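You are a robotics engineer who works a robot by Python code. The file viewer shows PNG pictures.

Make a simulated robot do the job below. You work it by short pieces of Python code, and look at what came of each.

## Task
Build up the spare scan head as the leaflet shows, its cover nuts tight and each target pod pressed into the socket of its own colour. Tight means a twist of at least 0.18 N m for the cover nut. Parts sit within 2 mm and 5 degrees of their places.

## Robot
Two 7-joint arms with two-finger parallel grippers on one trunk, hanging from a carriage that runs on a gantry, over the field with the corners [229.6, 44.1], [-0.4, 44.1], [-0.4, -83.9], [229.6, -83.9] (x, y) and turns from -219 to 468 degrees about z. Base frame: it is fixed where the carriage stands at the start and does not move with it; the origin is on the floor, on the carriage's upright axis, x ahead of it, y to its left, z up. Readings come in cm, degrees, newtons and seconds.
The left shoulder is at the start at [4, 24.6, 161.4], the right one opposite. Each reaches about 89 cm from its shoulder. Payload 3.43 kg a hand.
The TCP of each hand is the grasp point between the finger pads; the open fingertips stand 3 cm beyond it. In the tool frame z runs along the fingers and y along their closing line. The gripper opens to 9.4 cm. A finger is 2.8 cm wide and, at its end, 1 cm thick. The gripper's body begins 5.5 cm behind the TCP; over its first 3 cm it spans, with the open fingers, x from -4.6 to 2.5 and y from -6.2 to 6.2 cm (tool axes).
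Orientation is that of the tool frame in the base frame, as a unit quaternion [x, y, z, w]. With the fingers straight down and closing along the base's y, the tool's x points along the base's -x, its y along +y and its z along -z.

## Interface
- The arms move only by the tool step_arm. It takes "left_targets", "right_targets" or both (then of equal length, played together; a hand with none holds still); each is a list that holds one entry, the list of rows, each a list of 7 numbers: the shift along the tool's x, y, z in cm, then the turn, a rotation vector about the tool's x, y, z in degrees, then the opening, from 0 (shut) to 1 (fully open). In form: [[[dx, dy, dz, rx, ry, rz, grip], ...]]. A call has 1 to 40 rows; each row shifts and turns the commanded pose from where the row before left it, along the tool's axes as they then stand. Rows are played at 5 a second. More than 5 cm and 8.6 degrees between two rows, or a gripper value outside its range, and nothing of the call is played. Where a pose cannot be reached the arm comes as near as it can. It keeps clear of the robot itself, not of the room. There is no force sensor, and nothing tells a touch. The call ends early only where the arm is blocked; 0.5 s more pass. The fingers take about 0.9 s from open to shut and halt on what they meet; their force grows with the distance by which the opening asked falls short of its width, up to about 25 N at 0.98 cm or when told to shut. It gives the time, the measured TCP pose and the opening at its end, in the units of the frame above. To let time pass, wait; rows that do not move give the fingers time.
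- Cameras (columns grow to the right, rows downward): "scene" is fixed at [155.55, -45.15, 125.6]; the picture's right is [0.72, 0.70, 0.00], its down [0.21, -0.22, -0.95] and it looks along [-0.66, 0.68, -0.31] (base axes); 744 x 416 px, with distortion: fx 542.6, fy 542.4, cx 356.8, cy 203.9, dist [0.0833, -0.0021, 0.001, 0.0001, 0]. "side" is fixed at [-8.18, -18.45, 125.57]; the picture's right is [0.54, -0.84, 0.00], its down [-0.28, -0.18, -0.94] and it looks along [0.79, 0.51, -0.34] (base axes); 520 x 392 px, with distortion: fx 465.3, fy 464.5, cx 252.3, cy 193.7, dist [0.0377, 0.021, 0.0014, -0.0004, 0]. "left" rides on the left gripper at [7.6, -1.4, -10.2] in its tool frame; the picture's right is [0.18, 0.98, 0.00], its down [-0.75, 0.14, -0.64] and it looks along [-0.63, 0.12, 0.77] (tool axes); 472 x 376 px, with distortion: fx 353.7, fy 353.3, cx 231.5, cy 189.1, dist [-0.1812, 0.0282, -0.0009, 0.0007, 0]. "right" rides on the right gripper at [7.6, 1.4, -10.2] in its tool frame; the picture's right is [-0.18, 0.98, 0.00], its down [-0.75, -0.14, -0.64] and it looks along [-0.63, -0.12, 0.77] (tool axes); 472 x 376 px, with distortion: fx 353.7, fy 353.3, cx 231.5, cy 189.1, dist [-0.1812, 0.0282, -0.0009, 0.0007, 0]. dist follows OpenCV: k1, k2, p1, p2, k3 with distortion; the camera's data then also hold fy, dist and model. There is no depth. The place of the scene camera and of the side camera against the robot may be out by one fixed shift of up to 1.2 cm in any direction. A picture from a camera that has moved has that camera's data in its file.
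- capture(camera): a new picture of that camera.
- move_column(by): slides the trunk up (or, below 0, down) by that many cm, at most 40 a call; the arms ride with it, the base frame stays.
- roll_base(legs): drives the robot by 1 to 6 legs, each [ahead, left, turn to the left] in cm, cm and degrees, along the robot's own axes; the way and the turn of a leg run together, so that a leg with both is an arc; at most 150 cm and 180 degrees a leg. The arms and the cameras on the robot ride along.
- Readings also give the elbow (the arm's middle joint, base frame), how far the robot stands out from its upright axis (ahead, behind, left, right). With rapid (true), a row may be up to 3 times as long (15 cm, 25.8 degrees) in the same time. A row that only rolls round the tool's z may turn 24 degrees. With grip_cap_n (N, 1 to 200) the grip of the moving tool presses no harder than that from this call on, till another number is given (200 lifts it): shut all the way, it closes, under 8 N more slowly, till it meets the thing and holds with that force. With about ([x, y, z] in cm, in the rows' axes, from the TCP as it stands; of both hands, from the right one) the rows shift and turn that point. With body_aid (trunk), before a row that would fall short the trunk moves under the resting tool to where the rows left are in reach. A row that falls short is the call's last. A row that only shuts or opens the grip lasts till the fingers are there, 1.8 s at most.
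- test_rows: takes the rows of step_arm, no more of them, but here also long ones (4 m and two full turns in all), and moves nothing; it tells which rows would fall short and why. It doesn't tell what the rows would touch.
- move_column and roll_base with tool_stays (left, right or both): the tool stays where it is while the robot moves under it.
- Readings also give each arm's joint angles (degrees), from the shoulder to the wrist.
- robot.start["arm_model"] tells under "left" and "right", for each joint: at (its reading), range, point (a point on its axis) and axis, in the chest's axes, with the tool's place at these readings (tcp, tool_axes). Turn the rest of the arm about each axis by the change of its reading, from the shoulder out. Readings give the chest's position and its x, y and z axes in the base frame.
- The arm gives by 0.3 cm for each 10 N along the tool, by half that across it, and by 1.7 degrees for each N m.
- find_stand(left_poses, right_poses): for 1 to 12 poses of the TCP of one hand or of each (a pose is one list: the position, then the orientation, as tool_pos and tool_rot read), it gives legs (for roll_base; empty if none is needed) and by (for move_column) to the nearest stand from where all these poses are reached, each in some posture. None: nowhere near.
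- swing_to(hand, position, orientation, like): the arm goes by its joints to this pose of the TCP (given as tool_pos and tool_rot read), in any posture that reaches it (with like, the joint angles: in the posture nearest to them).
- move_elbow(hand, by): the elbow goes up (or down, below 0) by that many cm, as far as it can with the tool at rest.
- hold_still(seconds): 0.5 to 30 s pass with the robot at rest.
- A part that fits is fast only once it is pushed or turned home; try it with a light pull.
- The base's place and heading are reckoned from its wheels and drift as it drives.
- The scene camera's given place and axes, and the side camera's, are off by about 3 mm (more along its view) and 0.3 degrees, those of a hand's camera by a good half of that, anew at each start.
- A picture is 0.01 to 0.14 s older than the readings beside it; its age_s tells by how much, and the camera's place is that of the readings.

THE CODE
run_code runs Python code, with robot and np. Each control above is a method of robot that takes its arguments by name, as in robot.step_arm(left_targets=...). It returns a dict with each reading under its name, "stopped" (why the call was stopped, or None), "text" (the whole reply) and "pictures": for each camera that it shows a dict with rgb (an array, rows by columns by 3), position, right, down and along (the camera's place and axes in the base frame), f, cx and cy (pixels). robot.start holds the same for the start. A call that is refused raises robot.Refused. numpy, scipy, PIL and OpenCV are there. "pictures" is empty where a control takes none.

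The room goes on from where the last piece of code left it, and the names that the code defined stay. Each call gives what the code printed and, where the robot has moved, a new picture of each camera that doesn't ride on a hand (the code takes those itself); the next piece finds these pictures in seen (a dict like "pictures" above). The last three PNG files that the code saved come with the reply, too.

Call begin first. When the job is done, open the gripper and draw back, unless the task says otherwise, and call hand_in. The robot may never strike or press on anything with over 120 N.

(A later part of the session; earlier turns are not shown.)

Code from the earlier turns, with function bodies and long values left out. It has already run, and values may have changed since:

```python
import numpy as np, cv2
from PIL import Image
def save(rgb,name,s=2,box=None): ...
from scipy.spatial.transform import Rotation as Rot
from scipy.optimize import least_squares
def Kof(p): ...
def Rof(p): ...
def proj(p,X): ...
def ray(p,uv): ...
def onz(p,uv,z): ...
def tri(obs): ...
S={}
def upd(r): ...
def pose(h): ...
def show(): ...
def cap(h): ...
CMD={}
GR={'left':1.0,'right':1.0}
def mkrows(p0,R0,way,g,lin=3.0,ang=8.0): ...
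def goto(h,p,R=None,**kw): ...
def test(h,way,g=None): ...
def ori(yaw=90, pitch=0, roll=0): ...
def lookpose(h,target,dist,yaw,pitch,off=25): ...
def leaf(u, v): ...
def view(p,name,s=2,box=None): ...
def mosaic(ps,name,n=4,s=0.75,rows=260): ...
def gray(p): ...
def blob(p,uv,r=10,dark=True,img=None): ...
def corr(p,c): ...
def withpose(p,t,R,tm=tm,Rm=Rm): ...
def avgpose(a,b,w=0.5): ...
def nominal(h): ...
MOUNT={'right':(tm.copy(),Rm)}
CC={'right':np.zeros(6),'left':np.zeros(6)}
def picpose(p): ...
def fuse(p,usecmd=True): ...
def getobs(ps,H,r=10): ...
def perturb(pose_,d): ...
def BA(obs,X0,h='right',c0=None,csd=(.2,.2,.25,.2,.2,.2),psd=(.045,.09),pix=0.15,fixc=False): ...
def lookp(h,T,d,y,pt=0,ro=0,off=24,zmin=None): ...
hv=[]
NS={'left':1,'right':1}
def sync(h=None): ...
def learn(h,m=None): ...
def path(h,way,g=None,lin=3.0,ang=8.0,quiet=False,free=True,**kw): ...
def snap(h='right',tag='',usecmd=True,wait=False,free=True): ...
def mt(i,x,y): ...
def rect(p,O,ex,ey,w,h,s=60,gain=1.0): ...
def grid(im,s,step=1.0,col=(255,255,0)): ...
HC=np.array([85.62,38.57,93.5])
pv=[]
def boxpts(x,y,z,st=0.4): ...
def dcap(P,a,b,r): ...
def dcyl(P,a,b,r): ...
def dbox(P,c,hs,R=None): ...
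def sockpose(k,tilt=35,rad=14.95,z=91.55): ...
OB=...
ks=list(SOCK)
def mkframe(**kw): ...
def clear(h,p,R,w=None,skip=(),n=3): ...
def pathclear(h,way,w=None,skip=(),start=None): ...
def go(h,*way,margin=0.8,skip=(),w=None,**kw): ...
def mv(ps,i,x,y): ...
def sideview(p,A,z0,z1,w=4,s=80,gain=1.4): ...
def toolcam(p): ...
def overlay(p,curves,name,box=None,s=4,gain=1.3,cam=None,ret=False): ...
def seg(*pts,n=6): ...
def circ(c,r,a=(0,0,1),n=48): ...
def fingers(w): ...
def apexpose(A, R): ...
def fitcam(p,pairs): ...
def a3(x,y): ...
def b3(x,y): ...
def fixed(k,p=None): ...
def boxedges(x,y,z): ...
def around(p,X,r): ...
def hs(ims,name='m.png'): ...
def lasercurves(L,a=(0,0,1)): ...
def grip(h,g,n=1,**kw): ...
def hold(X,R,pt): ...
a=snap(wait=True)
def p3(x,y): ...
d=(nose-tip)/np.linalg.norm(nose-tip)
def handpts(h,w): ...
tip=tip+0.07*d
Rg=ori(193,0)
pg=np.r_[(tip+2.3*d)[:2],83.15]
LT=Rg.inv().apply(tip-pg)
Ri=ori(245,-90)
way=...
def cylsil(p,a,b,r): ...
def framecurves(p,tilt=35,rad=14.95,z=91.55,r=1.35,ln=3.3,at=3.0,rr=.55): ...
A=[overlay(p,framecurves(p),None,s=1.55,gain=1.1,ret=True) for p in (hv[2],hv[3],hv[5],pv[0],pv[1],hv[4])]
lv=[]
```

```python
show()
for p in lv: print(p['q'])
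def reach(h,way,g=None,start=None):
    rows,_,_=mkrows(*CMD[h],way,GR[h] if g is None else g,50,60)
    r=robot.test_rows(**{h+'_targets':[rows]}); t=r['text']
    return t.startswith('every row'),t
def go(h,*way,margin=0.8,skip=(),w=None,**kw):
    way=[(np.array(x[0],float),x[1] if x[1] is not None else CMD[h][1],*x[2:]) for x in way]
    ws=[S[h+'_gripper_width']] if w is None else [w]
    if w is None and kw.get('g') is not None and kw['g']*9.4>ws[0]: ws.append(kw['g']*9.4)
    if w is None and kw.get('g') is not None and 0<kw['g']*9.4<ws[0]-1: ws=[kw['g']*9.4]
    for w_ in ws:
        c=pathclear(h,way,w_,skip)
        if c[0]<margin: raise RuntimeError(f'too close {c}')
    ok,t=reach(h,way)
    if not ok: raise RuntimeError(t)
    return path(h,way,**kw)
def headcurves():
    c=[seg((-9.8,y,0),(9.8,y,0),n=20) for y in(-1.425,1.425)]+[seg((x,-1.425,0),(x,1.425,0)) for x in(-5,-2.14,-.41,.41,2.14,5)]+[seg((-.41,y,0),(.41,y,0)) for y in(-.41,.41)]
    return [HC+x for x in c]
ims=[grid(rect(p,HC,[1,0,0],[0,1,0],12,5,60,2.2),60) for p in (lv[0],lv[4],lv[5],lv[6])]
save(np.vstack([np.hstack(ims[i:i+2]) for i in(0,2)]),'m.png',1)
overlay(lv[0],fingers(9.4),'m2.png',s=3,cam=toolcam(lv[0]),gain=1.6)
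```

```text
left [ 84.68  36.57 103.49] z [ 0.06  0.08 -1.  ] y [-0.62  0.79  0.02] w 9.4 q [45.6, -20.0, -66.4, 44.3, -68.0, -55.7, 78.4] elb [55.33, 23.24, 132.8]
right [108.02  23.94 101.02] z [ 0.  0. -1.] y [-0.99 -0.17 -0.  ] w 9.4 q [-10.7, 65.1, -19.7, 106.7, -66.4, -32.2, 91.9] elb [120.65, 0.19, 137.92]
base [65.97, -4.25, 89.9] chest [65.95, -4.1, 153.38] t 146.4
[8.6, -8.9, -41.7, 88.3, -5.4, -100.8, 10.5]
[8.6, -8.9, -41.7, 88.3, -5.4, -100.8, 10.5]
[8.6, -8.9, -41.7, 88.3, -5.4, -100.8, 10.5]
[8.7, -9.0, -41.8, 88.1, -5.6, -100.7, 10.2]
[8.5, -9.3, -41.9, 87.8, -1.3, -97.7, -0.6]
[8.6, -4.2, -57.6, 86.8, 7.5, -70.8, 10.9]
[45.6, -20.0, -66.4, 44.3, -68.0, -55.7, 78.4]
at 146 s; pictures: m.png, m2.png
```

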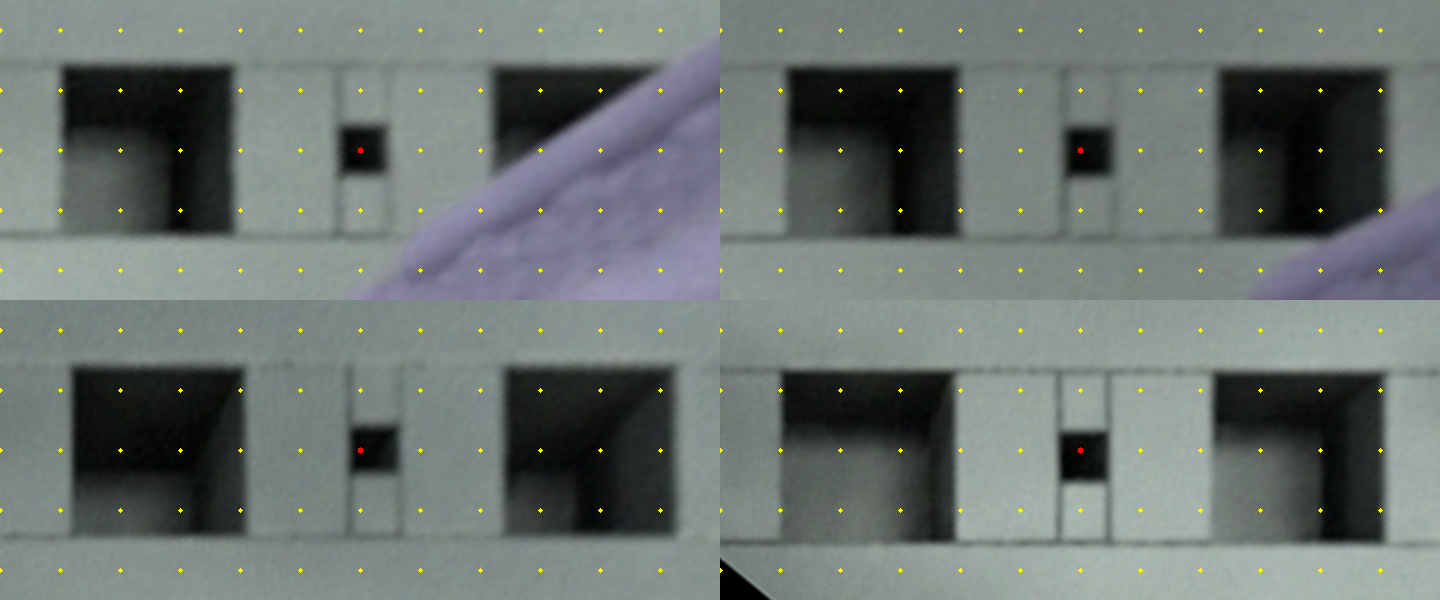

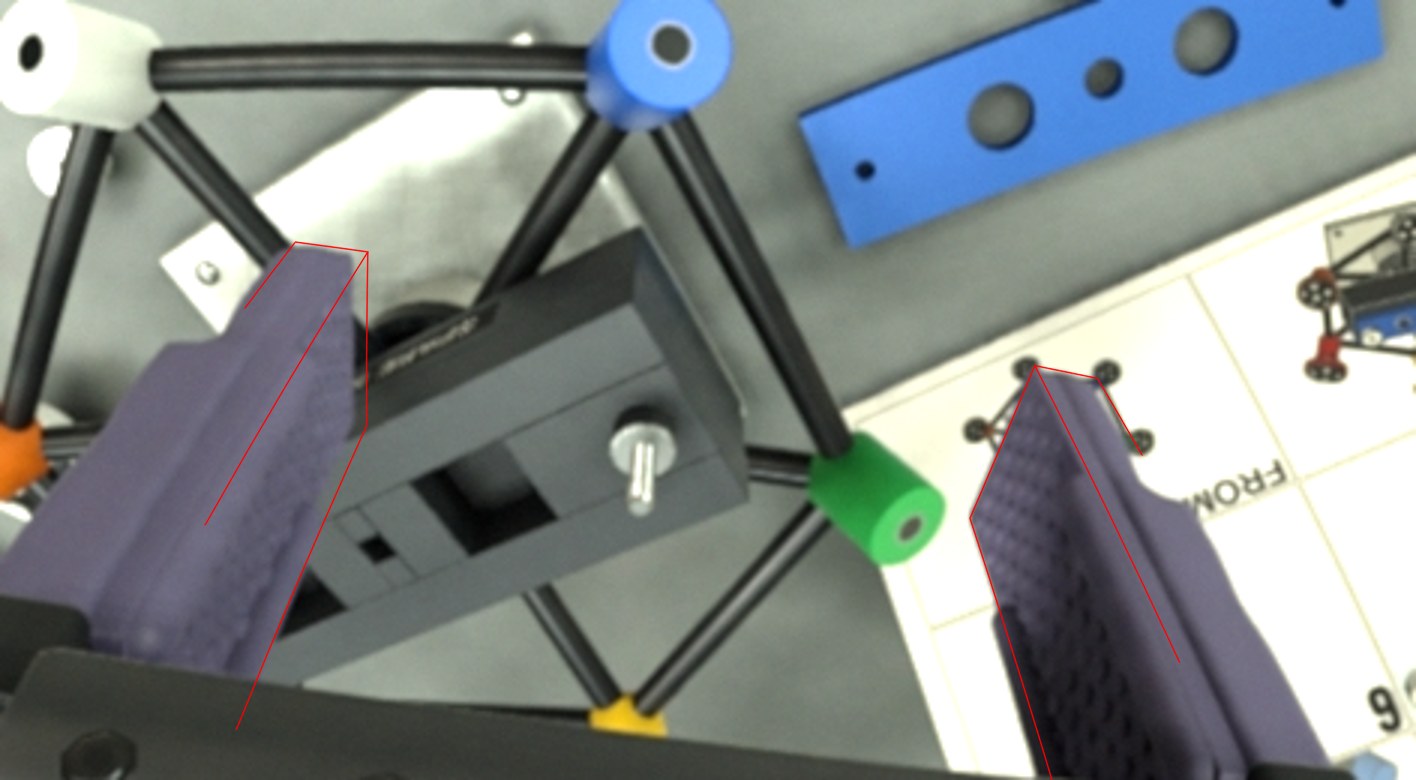

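```python
def rpt(p,i,x,y): # pixel in the rectified mosaic -> image pixel
    return proj(p,HC+[(x-720*(i%2)-359.5)/60,-(y-300*(i//2)-149.5)/60,0])[0]
data=[(lv[0],[((0,0),rpt(lv[0],0,363,150)),((-5,1.425),rpt(lv[0],0,62,66)),((-2.14,-1.425),rpt(lv[0],0,235,234))]),
(lv[4],[((0,0),rpt(lv[4],1,1089,151)),((-5,1.425),rpt(lv[4],1,787,67)),((5,1.425),rpt(lv[4],1,1389,67)),((-2.14,-1.425),rpt(lv[4],1,960,237))]),
(lv[5],[((0,0),rpt(lv[5],2,374,450)),((-5,1.425),rpt(lv[5],2,72,366)),((5,1.425),rpt(lv[5],2,677,366)),((-5,-1.425),rpt(lv[5],2,72,536)),((5,-1.425),rpt(lv[5],2,677,536))]),
(lv[6],[((0,0),rpt(lv[6],3,1084,457)),((-5,1.425),rpt(lv[6],3,782,371)),((5,1.425),rpt(lv[6],3,1386,372)),((-5,-1.425),rpt(lv[6],3,782,543)),((5,-1.425),rpt(lv[6],3,1386,543))])]
ft=[((1.4,-4.7,3),p3(352,253)),((-1.4,-4.7,3),p3(353,425)),((1.4,4.7,3),p3(1035,366)),((-1.4,4.7,3),p3(971,518))]
def f(x):
    c=x[:6]; out=[c/np.array([.2,.2,.25,.2,.2,.2])]
    tc=corr(withpose(lv[0],np.zeros(3),Rot.identity(),*MOUNT['left']),c)
    out.append((proj(tc,[a for a,b in ft])-np.array([b for a,b in ft])).ravel()/0.7)
    for k,(p,pts) in enumerate(data):
        dl=x[6+6*k:12+6*k]; q=corr(withpose(p,*perturb(p['fused'],dl),*MOUNT['left']),c)
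        out.append(dl/np.array([.06]*3+[.1]*3)); out.append((proj(q,[HC+[*a,0] for a,b in pts])-np.array([b for a,b in pts])).ravel()/0.4)
    return np.concatenate(out)
s=least_squares(f,np.zeros(30)); print(s.x[:6],f(s.x)[6:14],s.x[6:].reshape(4,6))
CC['left']=s.x[:6].copy()
CMD['left']=fuse(lv[6],False)['fused']; NS['left']=2
go('left',([80,34,106],ori(50,20)),([62,30,104],ori(50,20)),([46,27,100],ori(60,15)))
r=upd(robot.move_column(by=6)); 
for h in('left','right'): CMD[h]=(CMD[h][0]+[0,0,6],CMD[h][1]); print(pose(h)[0]-CMD[h][0])
show()
```

```text
[ 0.11 -0.07  0.21  0.1   0.03 -0.07] [ 1.31 -0.87  1.02  1.06 -1.29 -0.43 -1.95  0.81] [[ 0.05 -0.04  0.03 -0.01 -0.04 -0.04]
 [-0.02 -0.02  0.01 -0.   -0.01 -0.  ]
 [-0.14 -0.03 -0.02 -0.01  0.05  0.04]
 [-0.03  0.02  0.03  0.01 -0.    0.03]]
left at [46.04 27.09 99.85] err [ 0.04  0.09 -0.15] rot [ 0.2  -0.41  0.03] w 9.4
[0.21 0.07 0.  ]
[ 0.06 -0.1   0.04]
left [ 46.22  27.1  105.95] z [ 0.14  0.23 -0.96] y [-0.87  0.5  -0.01] w 9.4 q [20.9, 54.0, -67.1, 115.4, -43.8, -48.2, 85.6] elb [15.76, 9.31, 138.82]
right [108.07  23.9  107.04] z [ 0.  0. -1.] y [-0.99 -0.17 -0.  ] w 9.4 q [-10.8, 65.0, -19.4, 106.8, -66.6, -32.2, 92.0] elb [120.52, -0.12, 143.97]
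base [65.97, -4.25, 89.9] chest [65.93, -3.9, 159.33] t 151.3
at 151 s; pictures: scene, side
```

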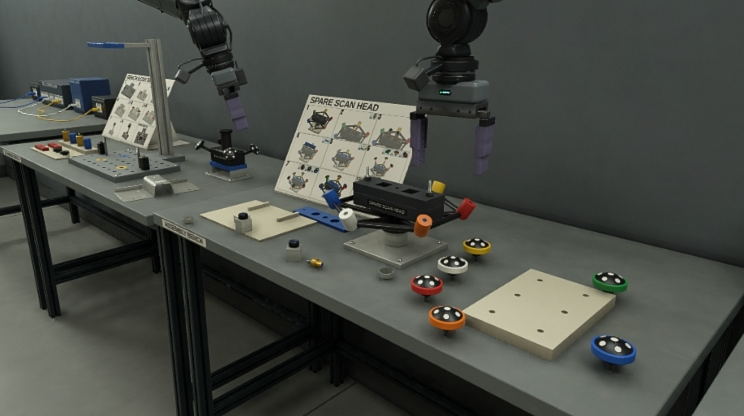

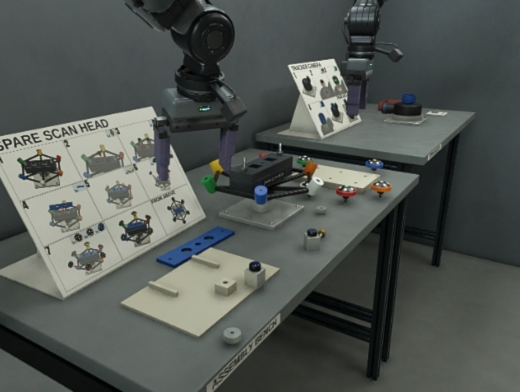

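```python
cs=[tri([(a,p3(*u)),mv(pv,2,*v)]+([mv(pv,0,*w)] if w else [])) for u,v,w in [((908,178),(363,541),(547,12)),((982,264),(407,583),(577,52)),((888,335),(361,623),None),((812,258),(317,582),(497,44))]]
for c_ in cs: print(c_)
CS=np.array([c_[0] for c_ in cs]); print(CS.mean(0),[np.linalg.norm(CS[i]-CS[i-1]).round(2) for i in range(4)],[np.degrees(np.arctan2(*(CS[i]-CS[i-1])[[1,0]])).round(1) for i in range(4)])
OB['cam1']=('box',(74.9,19.42,81.5),(1.36,1.36,1.5),Rot.from_euler('z',54,degrees=True)); OB['cam1lens']=('cyl',(74.9,19.42,80),(74.9,19.42,84.1),1.05)
Rg=ori(193,0); pg=np.r_[(tip-0.35*d)[:2],83.13]
print(clear('right',pg,Rg,2.4,('table','laser'),4))
LT=Rg.inv().apply(tip-pg); print(LT)
XH=np.array([55,29,87.]) # stem tip at hand-over
Rh=ori(0,-45); ph=hold(XH,Rh,LT); print(ph,clear('right',ph,Rh,2,(),3))
way=[([84,17,101],ori(130,5)),(pg+[0,-1,12],Rg),(pg,Rg),(pg+[0,-1,10],Rg),([68,20,93],ori(150,0)),([62,24,93],ori(60,0)),(ph+[0,0,4],ori(20,-25)),(ph,Rh)]
print(reach('right',way), pathclear('right',way,2.4,('laser','table')))
Rl=ori(0,45); pl=hold(XH,Rl,[0,0,3+1.2]); print(pl,clear('left',pl,Rl,3,(),3))
zl=Rl.apply([0,0,1])
for y in (0,20,45,70,90,110):
    Ri=ori(y,0)
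    way=[(pl-8*zl,Rl),(pl,Rl),(pl-5*zl,Rl),([62,30,101],ori(max(y,30),15)),(hold(HC+[0,0,4],Ri,[0,0,4.2]),Ri),(hold(HC+[0,0,-1],Ri,[0,0,4.2]),Ri)]
    print(y,reach('left',way))
```

```text
(array([74.81, 17.5 , 83.14]), [[0.6, -0.5], [-0.2, 0.6], [-0.4, -0.2]])
(array([72.99, 19.43, 83.01]), [[0.0, -1.0], [0.2, 0.7], [-0.2, 0.3]])
(array([74.95, 21.18, 83.18]), [[-0.0, -0.0], [0.0, 0.0]])
(array([76.71, 19.21, 83.13]), [[0.9, -2.0], [0.3, -0.3], [-1.2, 2.2]])
[74.87 19.33 83.12] [np.float64(2.55), np.float64(2.65), np.float64(2.63), np.float64(2.64)] [np.float64(-138.1), np.float64(133.4), np.float64(41.9), np.float64(-48.3)]
[(0.49, 'fing', 'cam1'), (1.14, 'fing', 'cam1lens'), (1.58, 'cam', 's_white'), (1.65, 'body', 'ring_blue')]
[0.35 0.   2.23]
[56.82 29.   88.33] [(4.0, 'fing', 'cam2'), (4.07, 'body', 's_blue'), (4.5, 'wrist', 's_blue')]
(True, 'every row is in reach') (0.39, 'fing', 'cam1')
[52.03 29.   89.97] [(4.16, 'fing', 'cam2'), (6.76, 'fing', 'table'), (8.81, 'cam', 'table')]
0 (False, "left hand would fall short: row 6, 7 (row 6: the arm would meet the robot's body; short by 5.1 cm and 7.0 degrees; no clear posture reaches the last pose from here; with body_aid the robot looks for a place from which the rows are in reach)")
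20 (False, "left hand would fall short: row 6, 7 (row 6: the arm would meet the robot's body; short by 5.1 cm and 4.0 degrees; no clear posture reaches the last pose from here; with body_aid the robot looks for a place from which the rows are in reach)")
45 (False, "left hand would fall short: row 6, 7 (row 6: the arm would meet the robot's body; short by 5.2 cm and 3.0 degrees; no clear posture reaches the last pose from here; with body_aid the robot looks for a place from which the rows are in reach)")
70 (False, "left hand would fall short: row 7, 8 (row 7: the arm would meet the robot's body; short by 5.3 cm and 3.0 degrees; no clear posture reaches the last pose from here; with body_aid the robot looks for a place from which the rows are in reach)")
90 (False, "left hand would fall short: row 7, 8 (row 7: the arm would meet the robot's body; short by 6.3 cm and 3.0 degrees; no clear posture reaches the last pose from here; with body_aid the robot looks for a place from which the rows are in reach)")
110 (False, "left hand would fall short: row 7, 8 (row 7: the arm would meet the robot's body; short by 6.2 cm and 3.0 degrees; no clear posture reaches the last pose from here; with body_aid the robot looks for a place from which the rows are in reach)")
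at 151 s; pictures: scene, side
```

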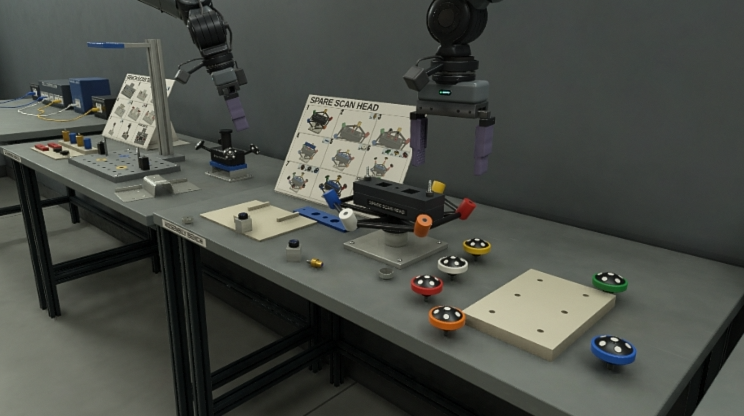

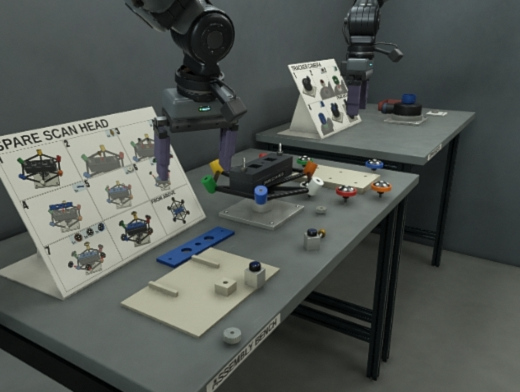

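```python
OB['cam1']=('box',(74.87,19.33,81.55),(1.33,1.33,1.58),Rot.from_euler('z',42.3,degrees=True)); OB['cam1lens']=('cyl',(74.88,19.37,80),(74.88,19.37,84.1),1.05)
go('right',([84,17,101],ori(130,5)),(pg+[0,-1,12],Rg),g=0.32)
snap(wait=True)
go('right',(pg+[0,0,5],Rg),margin=0.5); a=snap(wait=True)
go('right',(pg+[0,0,2.2],Rg),margin=0.3,lin=1.5,skip=('laser',)); b=snap(wait=True)
hs([overlay(q,lasercurves(tip,d),None,around(q,tip+1.8*d,70),5,ret=True) for q in(a,b)])
print(clear('right',pg,Rg,3.0,('table','laser'),2),clear('right',pg,Rg,0.7,('table','laser'),2))
```

```text
right at [78.78 18.47 95.  ] err [ 0.12  0.07 -0.13] rot [ 0.14 -0.21 -0.03] w 3.05
right at [78.69 19.51 88.07] err [ 0.03  0.11 -0.06] rot [ 0.25 -0.2  -0.14] w 3.05
right at [78.67 19.38 85.4 ] err [ 0.01 -0.02  0.07] rot [ 0.14 -0.21 -0.03] w 3.05
[(0.95, 'fing', 'cam1'), (1.25, 'fing', 'cam1lens')] [(0.41, 'fing', 'cam1'), (1.15, 'fing', 'cam1lens')]
at 159 s; pictures: scene, side, m.png
```

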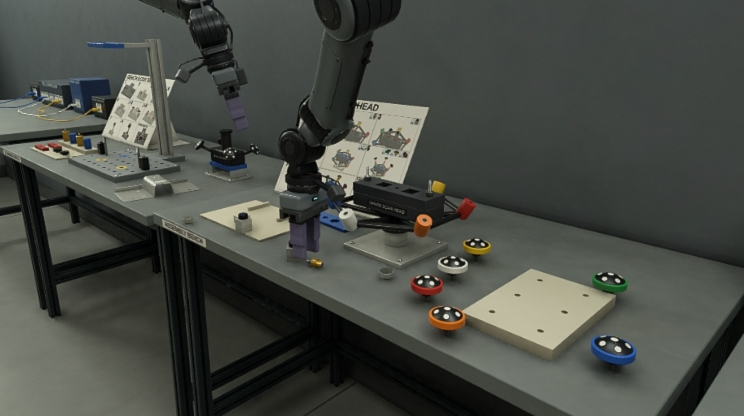

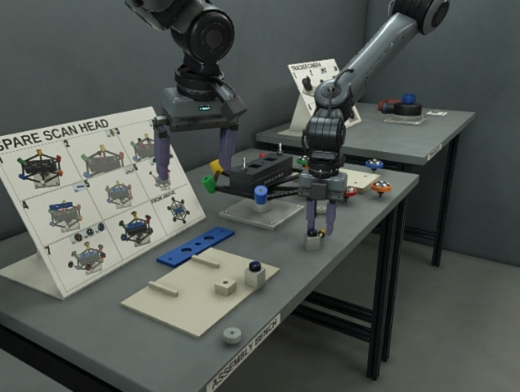

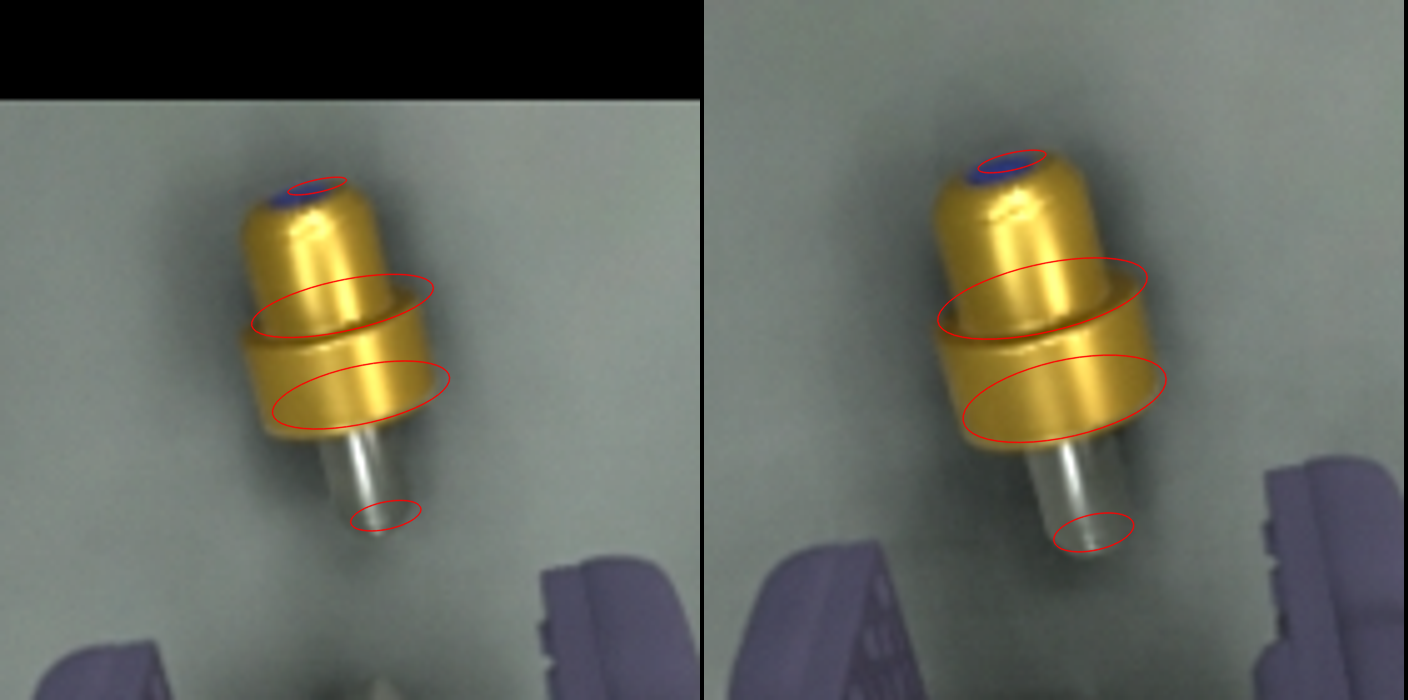

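```python
tip=tip-0.07*d+Rg.apply([0,-0.07,0])
pg=np.r_[(tip-0.33*d)[:2],83.12]
go('right',(pg,Rg),margin=0.05,lin=0.8,skip=('laser','table')); a=snap(wait=True)
grip('right',0.15,2,grip_cap_n=6); grip('right',0.0,2,grip_cap_n=6); grip('right',0.0,1,grip_cap_n=14)
b=snap(wait=True,free=False)
LT=b['fused'][1].inv().apply(tip-b['fused'][0]); print(LT)
go('right',(pg+[0,0,1.0],Rg),margin=0.05,lin=0.5,skip=('laser','table'))
upd(robot.hold_still(seconds=3)); c=snap(); print(S['right_gripper_width'])
LT=np.array([0.33,0,2.22])
hs([overlay(q,lasercurves(LT,[1,0,0])+fingers(q['w']),None,around(toolcam(q),LT+[1.8,0,0],65),3.6,cam=toolcam(q),ret=True) for q in(a,b,c)])
```

```text
right at [78.46 19.46 83.11] err [-0.14 -0.   -0.01] rot [ 0.25 -0.2  -0.14] w 3.05
right width 1.52 [-0.13 -0.03 -0.02]
right width 0.7 [-0.13 -0.03 -0.03]
right width 0.7 [-0.14 -0.03 -0.03]
[ 0.44 -0.07  2.25]
right at [78.79 19.5  84.09] err [ 0.19  0.04 -0.03] rot [ 0.01 -0.11 -0.03] w 0.7
0.7
at 168 s; pictures: scene, side, m.png
```

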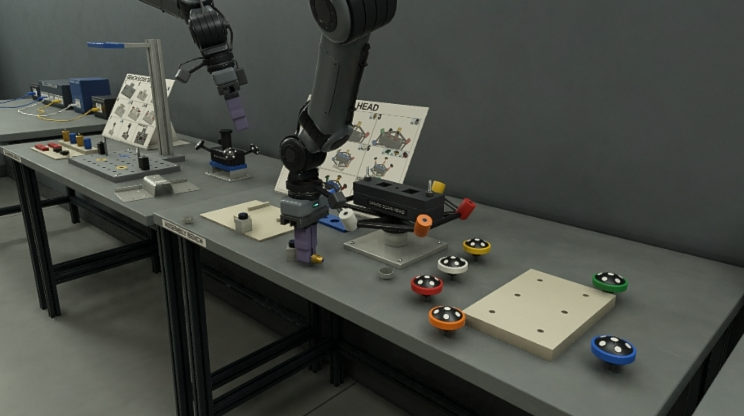

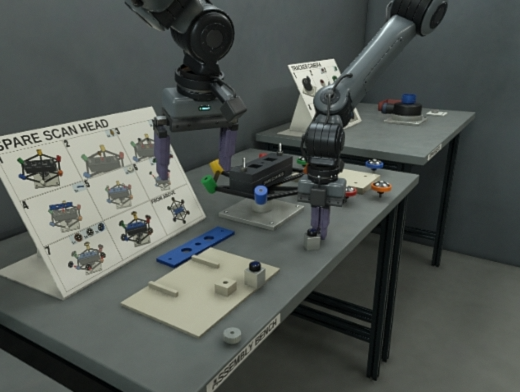

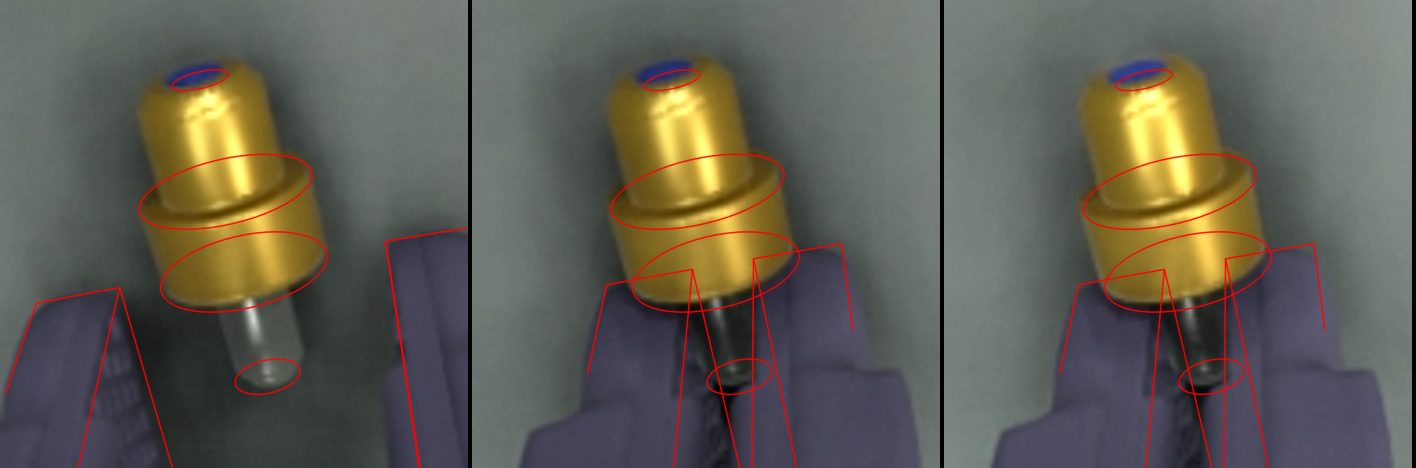

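```python
OB.pop('laser'); LT=np.array([0.40,0,2.22])
go('right',(pg+[0,0,5.8],Rg),margin=0.1,lin=1.2,skip=('table',))
go('right',([67,20,89],Rg),lin=1.5); b=snap(); print(S['right_gripper_width'])
go('right',([63,23,89.5],ori(110,0)),([61,27,89.5],ori(30,0)),lin=1.5,ang=6)
ph=hold(XH,Rh,LT)
go('right',(ph,Rh),lin=1.5,ang=5); c=snap(wait=True)
hs([overlay(q,lasercurves(LT,[1,0,0])+fingers(q['w']),None,around(toolcam(q),LT+[1.8,0,0],65),3.6,cam=toolcam(q),ret=True) for q in(b,c)])
```

```text
right at [78.62 19.51 88.95] err [0.02 0.05 0.03] rot [ 0.01 -0.11 -0.03] w 0.7
right at [67.   20.03 89.03] err [0.   0.03 0.03] rot [ 0.01 -0.11 -0.03] w 0.7
0.7
right at [60.97 27.   89.58] err [-0.03  0.    0.08] rot [-0.17  0.19  0.02] w 0.7
right at [56.73 28.87 88.36] err [-0.12 -0.13  0.07] rot [-0.17  0.39  0.19] w 0.7
at 181 s; pictures: scene, side, m.png
```

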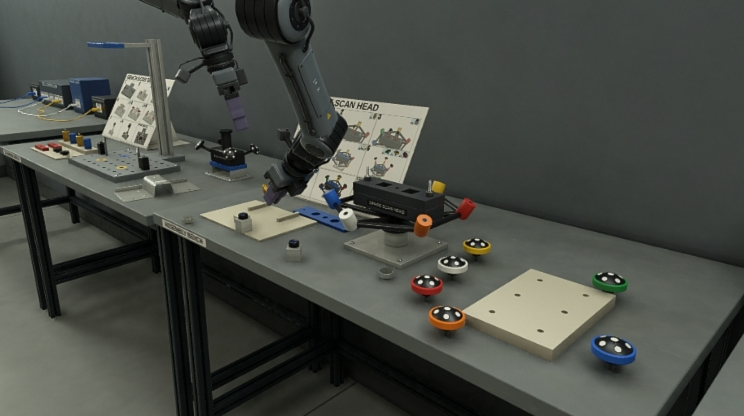

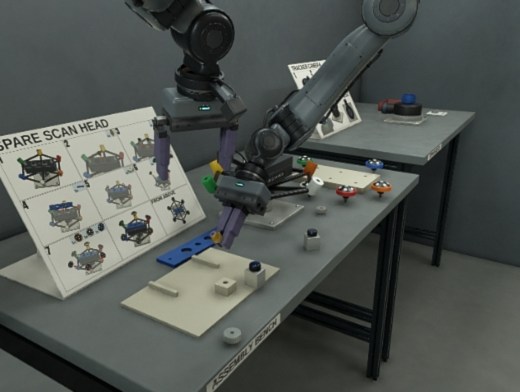

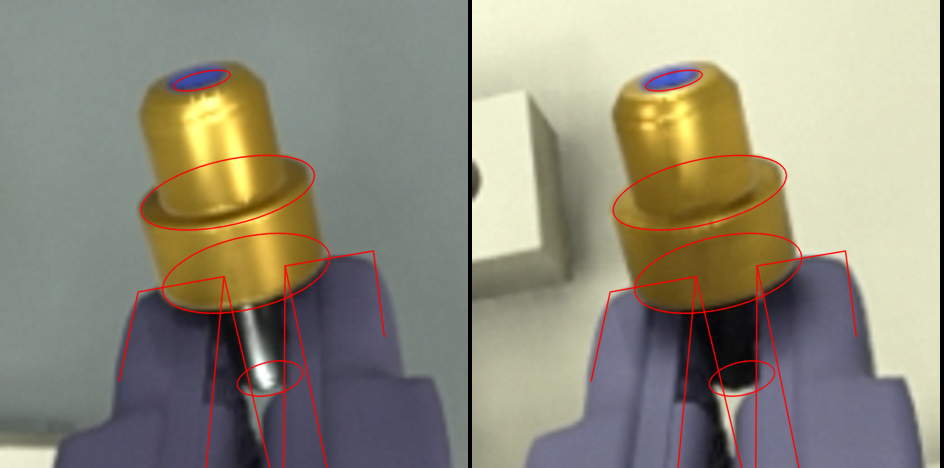

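```python
pl=hold(XH,Rl,[0,0,3+1.2])
go('left',([42,27,101],ori(20,35)),(pl-9*zl,Rl),g=0.34); snap('left',wait=True)
go('left',(pl-5*zl,Rl),lin=1.5); snap('left',wait=True)
go('left',(pl-2.8*zl,Rl),lin=1.0); l1=snap('left',wait=True); r1=snap('right')
def tf(ps,cs): return [ps[0]+ps[1].apply(c) for c in cs]
def both(l1,r1,s=5):
    lc=tf(r1['fused'],lasercurves(LT,[1,0,0])); lf=[(c,(0,255,0)) for c in tf(l1['fused'],fingers(l1['w']))]; rf=[(c,(0,255,255)) for c in tf(r1['fused'],fingers(r1['w']))]
    X=lc[2].mean(0)
    hs([overlay(q,lc+lf+rf,None,around(q,X,70),s,ret=True) for q in(l1,r1)])
both(l1,r1)
```

```text
left at [45.8  28.95 96.35] err [ 0.13 -0.05  0.02] rot [-0.17  0.08 -0.19] w 3.16
left at [48.62 29.06 93.45] err [ 0.13  0.06 -0.06] rot [-0.26  0.08  0.02] w 3.16
left at [50.05 29.01 91.79] err [-0.    0.01 -0.16] rot [-0.21  0.08 -0.09] w 3.16
at 186 s; pictures: scene, side, m.png
```

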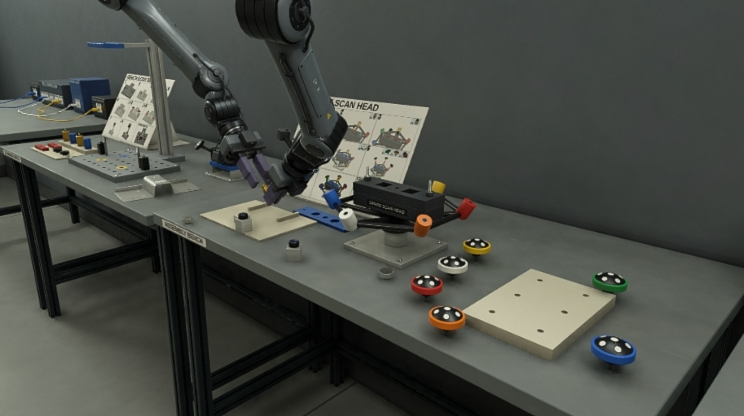

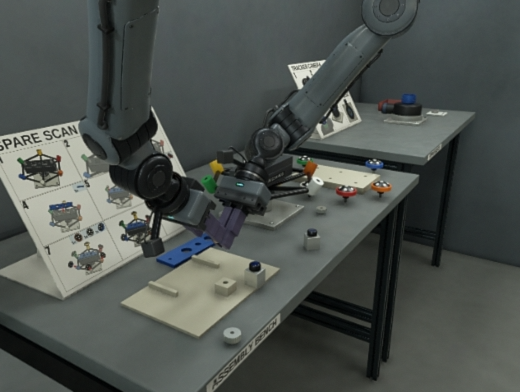

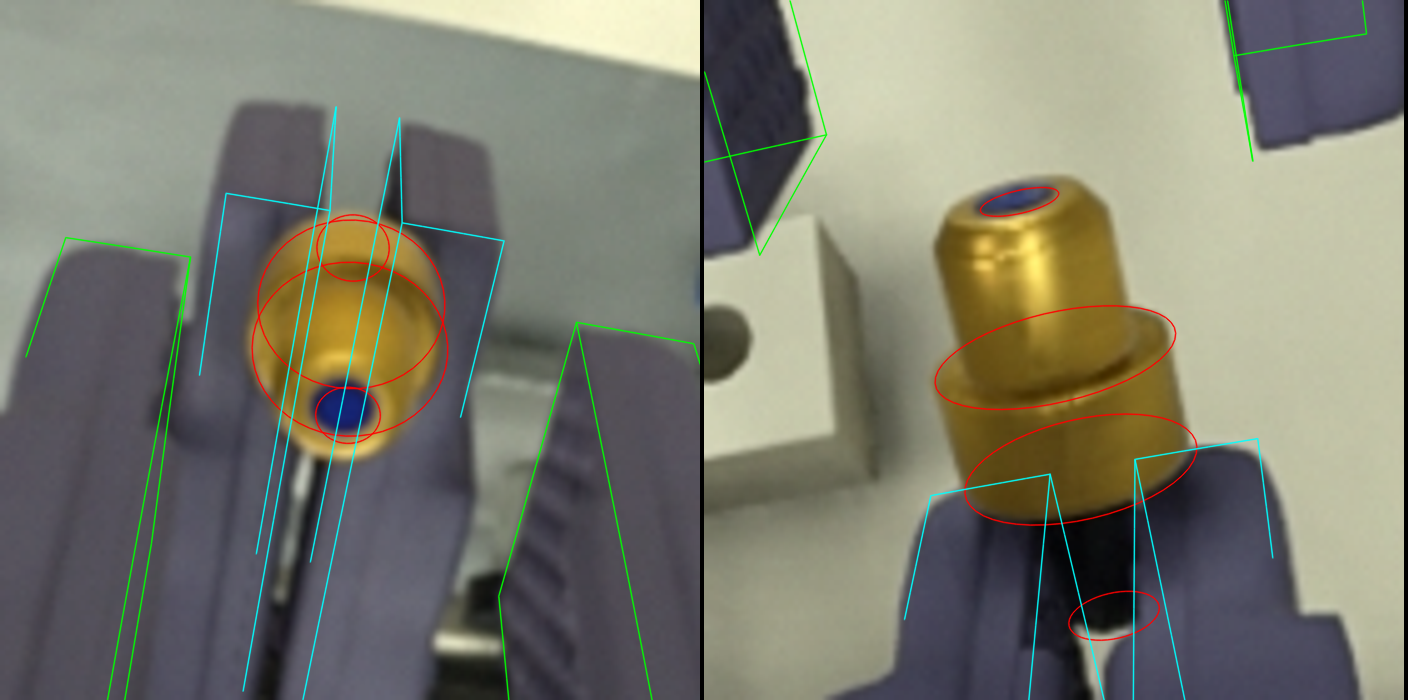

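```python
Xs=r1['fused'][0]+r1['fused'][1].apply(LT); print(Xs)
pl=hold(Xs,Rl,[0,0,3+1.18])
go('left',(pl,Rl),lin=0.7); l1=snap('left',wait=True); r1=snap('right')
print(l1['fused'][1].inv().apply(Xs-l1['fused'][0]))
grip('left',0.0,2,grip_cap_n=6); grip('left',0.0,1,grip_cap_n=15)
l2=snap('left',wait=True,free=False); r2=snap('right',free=False)
both(l2,r2)
```

```text
[54.95 28.93 87.05]
left at [51.84 29.06 89.92] err [-0.15  0.13 -0.09] rot [ 0.39 -0.03 -0.34] w 3.16
[-0.08 -0.08  4.19]
left width 1.73 [-0.08  0.03 -0.19]
left width 1.7 [-0.06  0.03 -0.2 ]
at 191 s; pictures: scene, side, m.png
```

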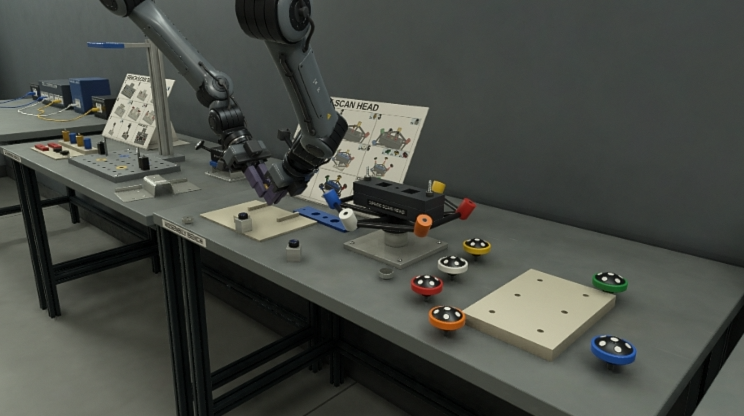

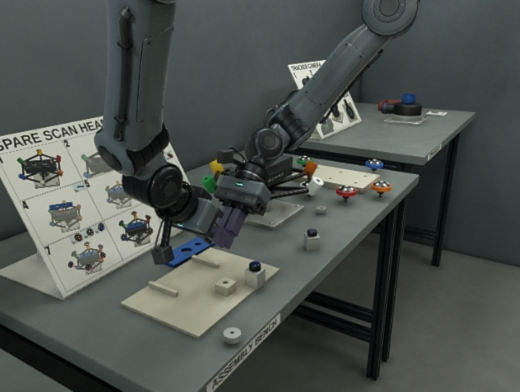

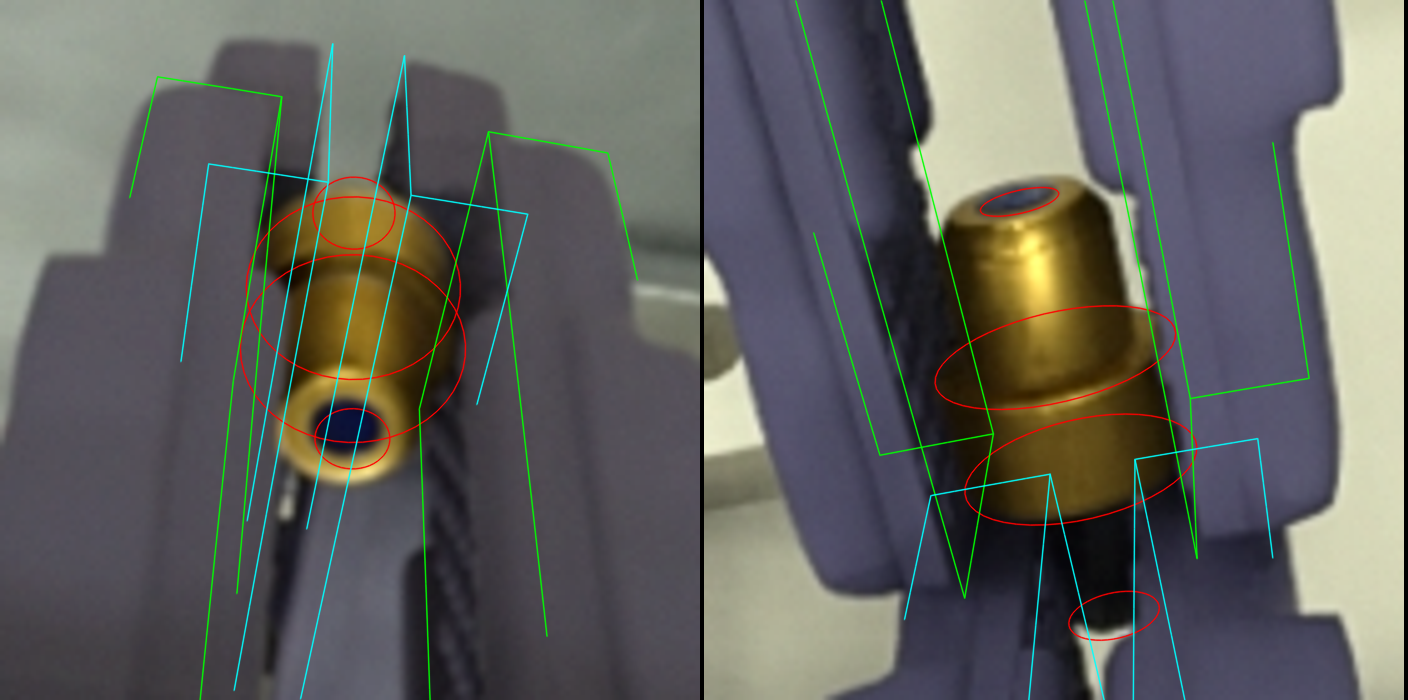

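```python
grip('right',0.3,2)
upd(robot.hold_still(seconds=2)); l3=snap('left',free=False); print(S['left_gripper_width'])
zr=Rh.apply([0,0,1])
go('right',(ph-4.5*zr,Rh),lin=1.2,g=0.5); upd(robot.hold_still(seconds=2)); l4=snap('left'); r4=snap('right'); print(S['left_gripper_width'])
LTl=np.array([0,0,4.2])
def lmodel(l,LTl,ax=(0,0,-1)): return tf(l['fused'],lasercurves(LTl,ax))
hs([overlay(q,lmodel(l4,LTl)+[(c,(0,255,0)) for c in tf(l4['fused'],fingers(l4['w']))],None,around(q,lmodel(l4,LTl)[1].mean(0),55),4.2,ret=True) for q in(l3,l4,r4)])
```

```text
right width 2.8 [-0.15 -0.1  -0.05]
1.69
right at [60.03 29.05 91.3 ] err [-0.    0.05 -0.17] rot [-0.06  0.03  0.15] w 4.68
1.69
at 197 s; pictures: scene, side, m.png
```

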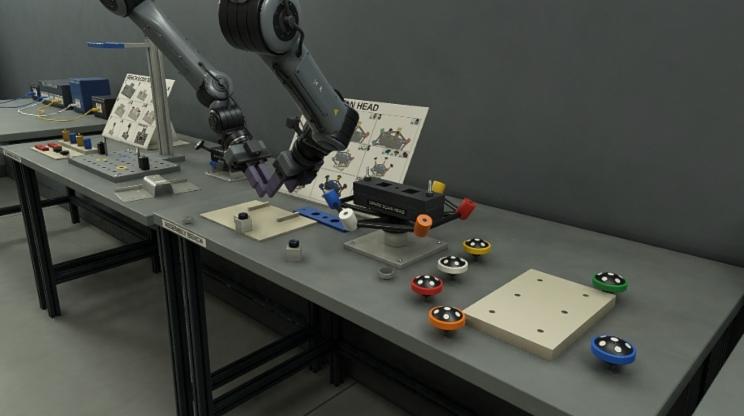

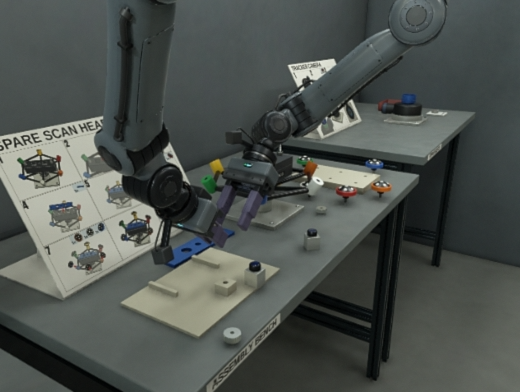

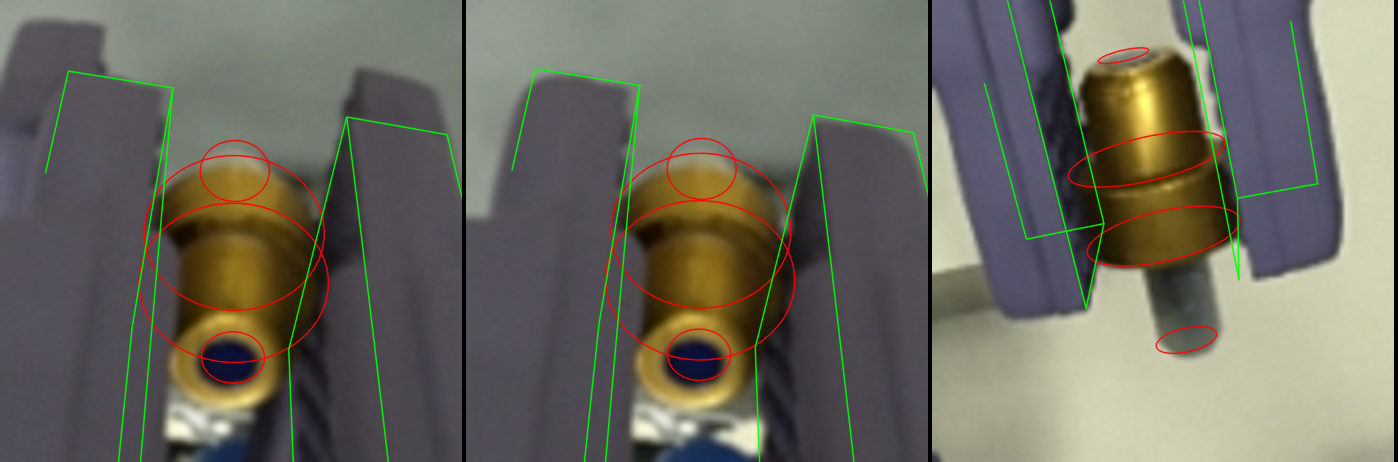

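```python
go('right',([64,27,97],ori(10,-25)),([74,20,102],ori(70,0)),([90,22,103],ori(120,10)),g=1.0)
go('left',([50,29,95],ori(10,35)),([52,29,101],ori(60,5)),lin=1.5,ang=5); print(S['left_gripper_width'])
W={'t':np.zeros(3),'R':Rot.identity()}   # map = R*odo + t
def pose(h): return W['t']+W['R'].apply(np.array(S[h+'_tool_pos'],float)), W['R']*Rot.from_quat(S[h+'_tool_rot'])
def cap(h):
    p=dict(robot.capture(camera=h)['pictures'][h])
    if h in('left','right'):
        p['position']=W['t']+W['R'].apply(p['position'])
        for k in('right','down','along'): p[k]=W['R'].apply(p[k])
    return p
def drive(ahead=0,left=0,turn=0):
    r=upd(robot.roll_base(legs=[[ahead,left,turn]])); upd(robot.hold_still(seconds=1)); sync(); print('base',S['robot x, y, heading'],r['stopped'])
drive(0,-15); show()
rv=[]
for dd,y,pt in [(26,100,0),(26,140,0),(26,180,5),(25,140,25)]:
    q,R=lookp('right',HC,dd,y,pt,0,24,zmin=102); go('right',(q,R),ang=7); rv.append(snap(wait=True))
ims=[grid(rect(p,HC,[1,0,0],[0,1,0],12,5,60,2.2),60) for p in rv]
save(np.vstack([np.hstack(ims[i:i+2]) for i in(0,2)]),'m.png',1)
```

```text
right at [ 90.02  22.   103.02] err [0.02 0.   0.02] rot [0.04 0.18 0.14] w 9.4
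left at [ 52.05  28.92 101.  ] err [ 0.05 -0.08  0.  ] rot [0.11 0.29 0.23] w 1.69
1.69
base [80.48, -3.9, 90.1] None
left [ 66.75  28.93 101.09] z [ 0.04  0.08 -1.  ] y [-0.87  0.5   0.  ] w 1.69 q [23.0, 33.6, -62.6, 96.1, -63.5, -53.1, 92.8] elb [39.45, 12.8, 132.81]
right [104.68  22.11 103.07] z [-0.09  0.15 -0.98] y [-0.86 -0.51  0.  ] w 9.4 q [-5.0, 52.7, -42.2, 114.5, -45.1, -50.5, 70.6] elb [130.63, 0.66, 136.87]
base [80.48, -3.9, 90.1] chest [80.64, -3.93, 159.44] t 207.8
right at [ 85.73  35.65 107.07] err [ 0.16 -0.07  0.02] rot [ 0.25 -0.06 -0.02] w 9.4
right at [ 87.47  36.18 107.11] err [ 0.06 -0.18  0.06] rot [-0.11  0.04  0.01] w 9.4
right at [ 89.54  38.21 106.76] err [-0.05  0.19  0.  ] rot [-0.01  0.04 -0.23] w 9.4
right at [ 90.96  33.57 103.97] err [-0.11  0.19  0.03] rot [-0.48  0.14 -0.14] w 9.4
at 217 s; pictures: scene, side, m.png
```

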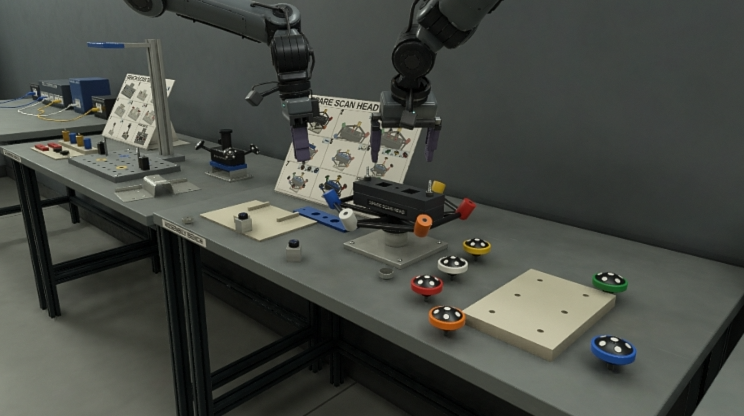

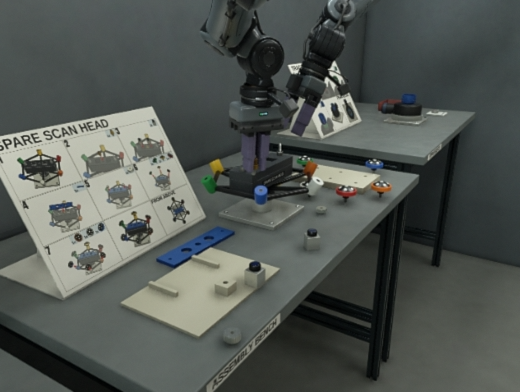

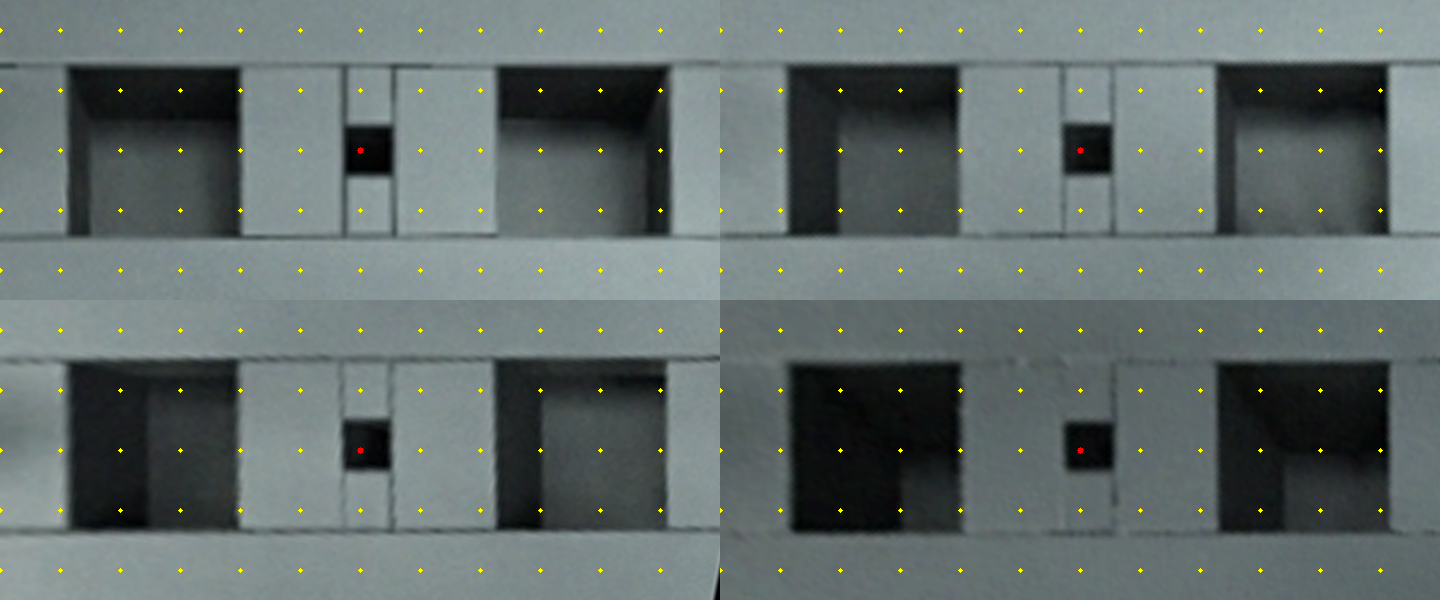

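```python
def shiftW(dt,dyaw=0,about=None):
    about=HC if about is None else about
    Rz=Rot.from_euler('z',dyaw,degrees=True); dt=np.array(dt,float)
    fx=lambda p: about+Rz.apply(p-about)+dt
    W['t']=fx(W['t']); W['R']=Rz*W['R']
    for h in CMD: CMD[h]=(fx(CMD[h][0]),Rz*CMD[h][1])
shiftW([-0.14,-0.03,0])
from scipy.spatial import cKDTree
def handsgap(h,p,R,w=None):
    o='left' if h=='right' else 'right'
    A=p+R.apply(np.vstack(list(handpts(h,S[h+'_gripper_width'] if w is None else w).values())))
    Bp=CMD[o][0]+CMD[o][1].apply(np.vstack(list(handpts(o,S[o+'_gripper_width']).values())))
    return cKDTree(Bp).query(A)[0].min()
qa,Ra=lookp('right',HC+[0,0,.5],26,180,38,0,26); qb,Rb=lookp('right',HC+[0,0,.5],26,105,38,0,26); print(qa,qb)
go('right',([99,33,105],ori(160,30)),(qa,Ra))
Ri=ori(15,0)
go('left',([74,34,103],ori(35,3)),(hold(HC+[0,0,4.5],Ri,LTl),Ri),lin=1.5,ang=5); snap('left',wait=True)
go('left',(hold(HC+[0,0,2.0],Ri,LTl),Ri),lin=1.0); snap('left',wait=True)
go('left',(hold(HC+[0,0,0.6],Ri,LTl),Ri),lin=0.7); l1=snap('left',wait=True)
ra=snap('right',wait=True)
print(handsgap('right',qa,Ra),handsgap('right',qb,Rb))
mid=lookp('right',HC+[0,0,.5],28,142,38,0,26)
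go('right',mid,(qb,Rb),ang=7); rb=snap('right',wait=True)
hs([overlay(q,lmodel(l1,LTl)+[(c,(0,255,0)) for c in headcurves()],None,around(q,HC+[0,0,.8],40),8,gain=1.8,ret=True) for q in(ra,rb)])
overlay(l1,[(c,(0,255,0)) for c in headcurves()]+lmodel(l1,LTl),'m2.png',around(l1,HC+[0,0,.8],80),4,gain=1.8)
```

```text
[ 96.57  37.87 102.16] [ 87.78  27.82 102.16]
right at [ 96.57  37.71 102.2 ] err [ 0.   -0.16  0.04] rot [-0.04 -0.19 -0.11] w 9.4
left at [ 85.58  38.43 101.89] err [-0.04 -0.14 -0.31] rot [ 0.03 -0.23  0.06] w 1.69
left at [85.44 38.68 99.81] err [-0.18  0.11  0.11] rot [ 0.03 -0.23  0.06] w 1.69
left at [85.59 38.59 98.28] err [-0.03  0.02 -0.02] rot [-0.24  0.08  0.06] w 1.69
4.498868833744922 3.6026371415121203
right at [ 87.65  27.81 102.13] err [-0.13 -0.01 -0.03] rot [-0.15  0.22  0.04] w 9.4
at 230 s; pictures: scene, side, m.png, m2.png
```

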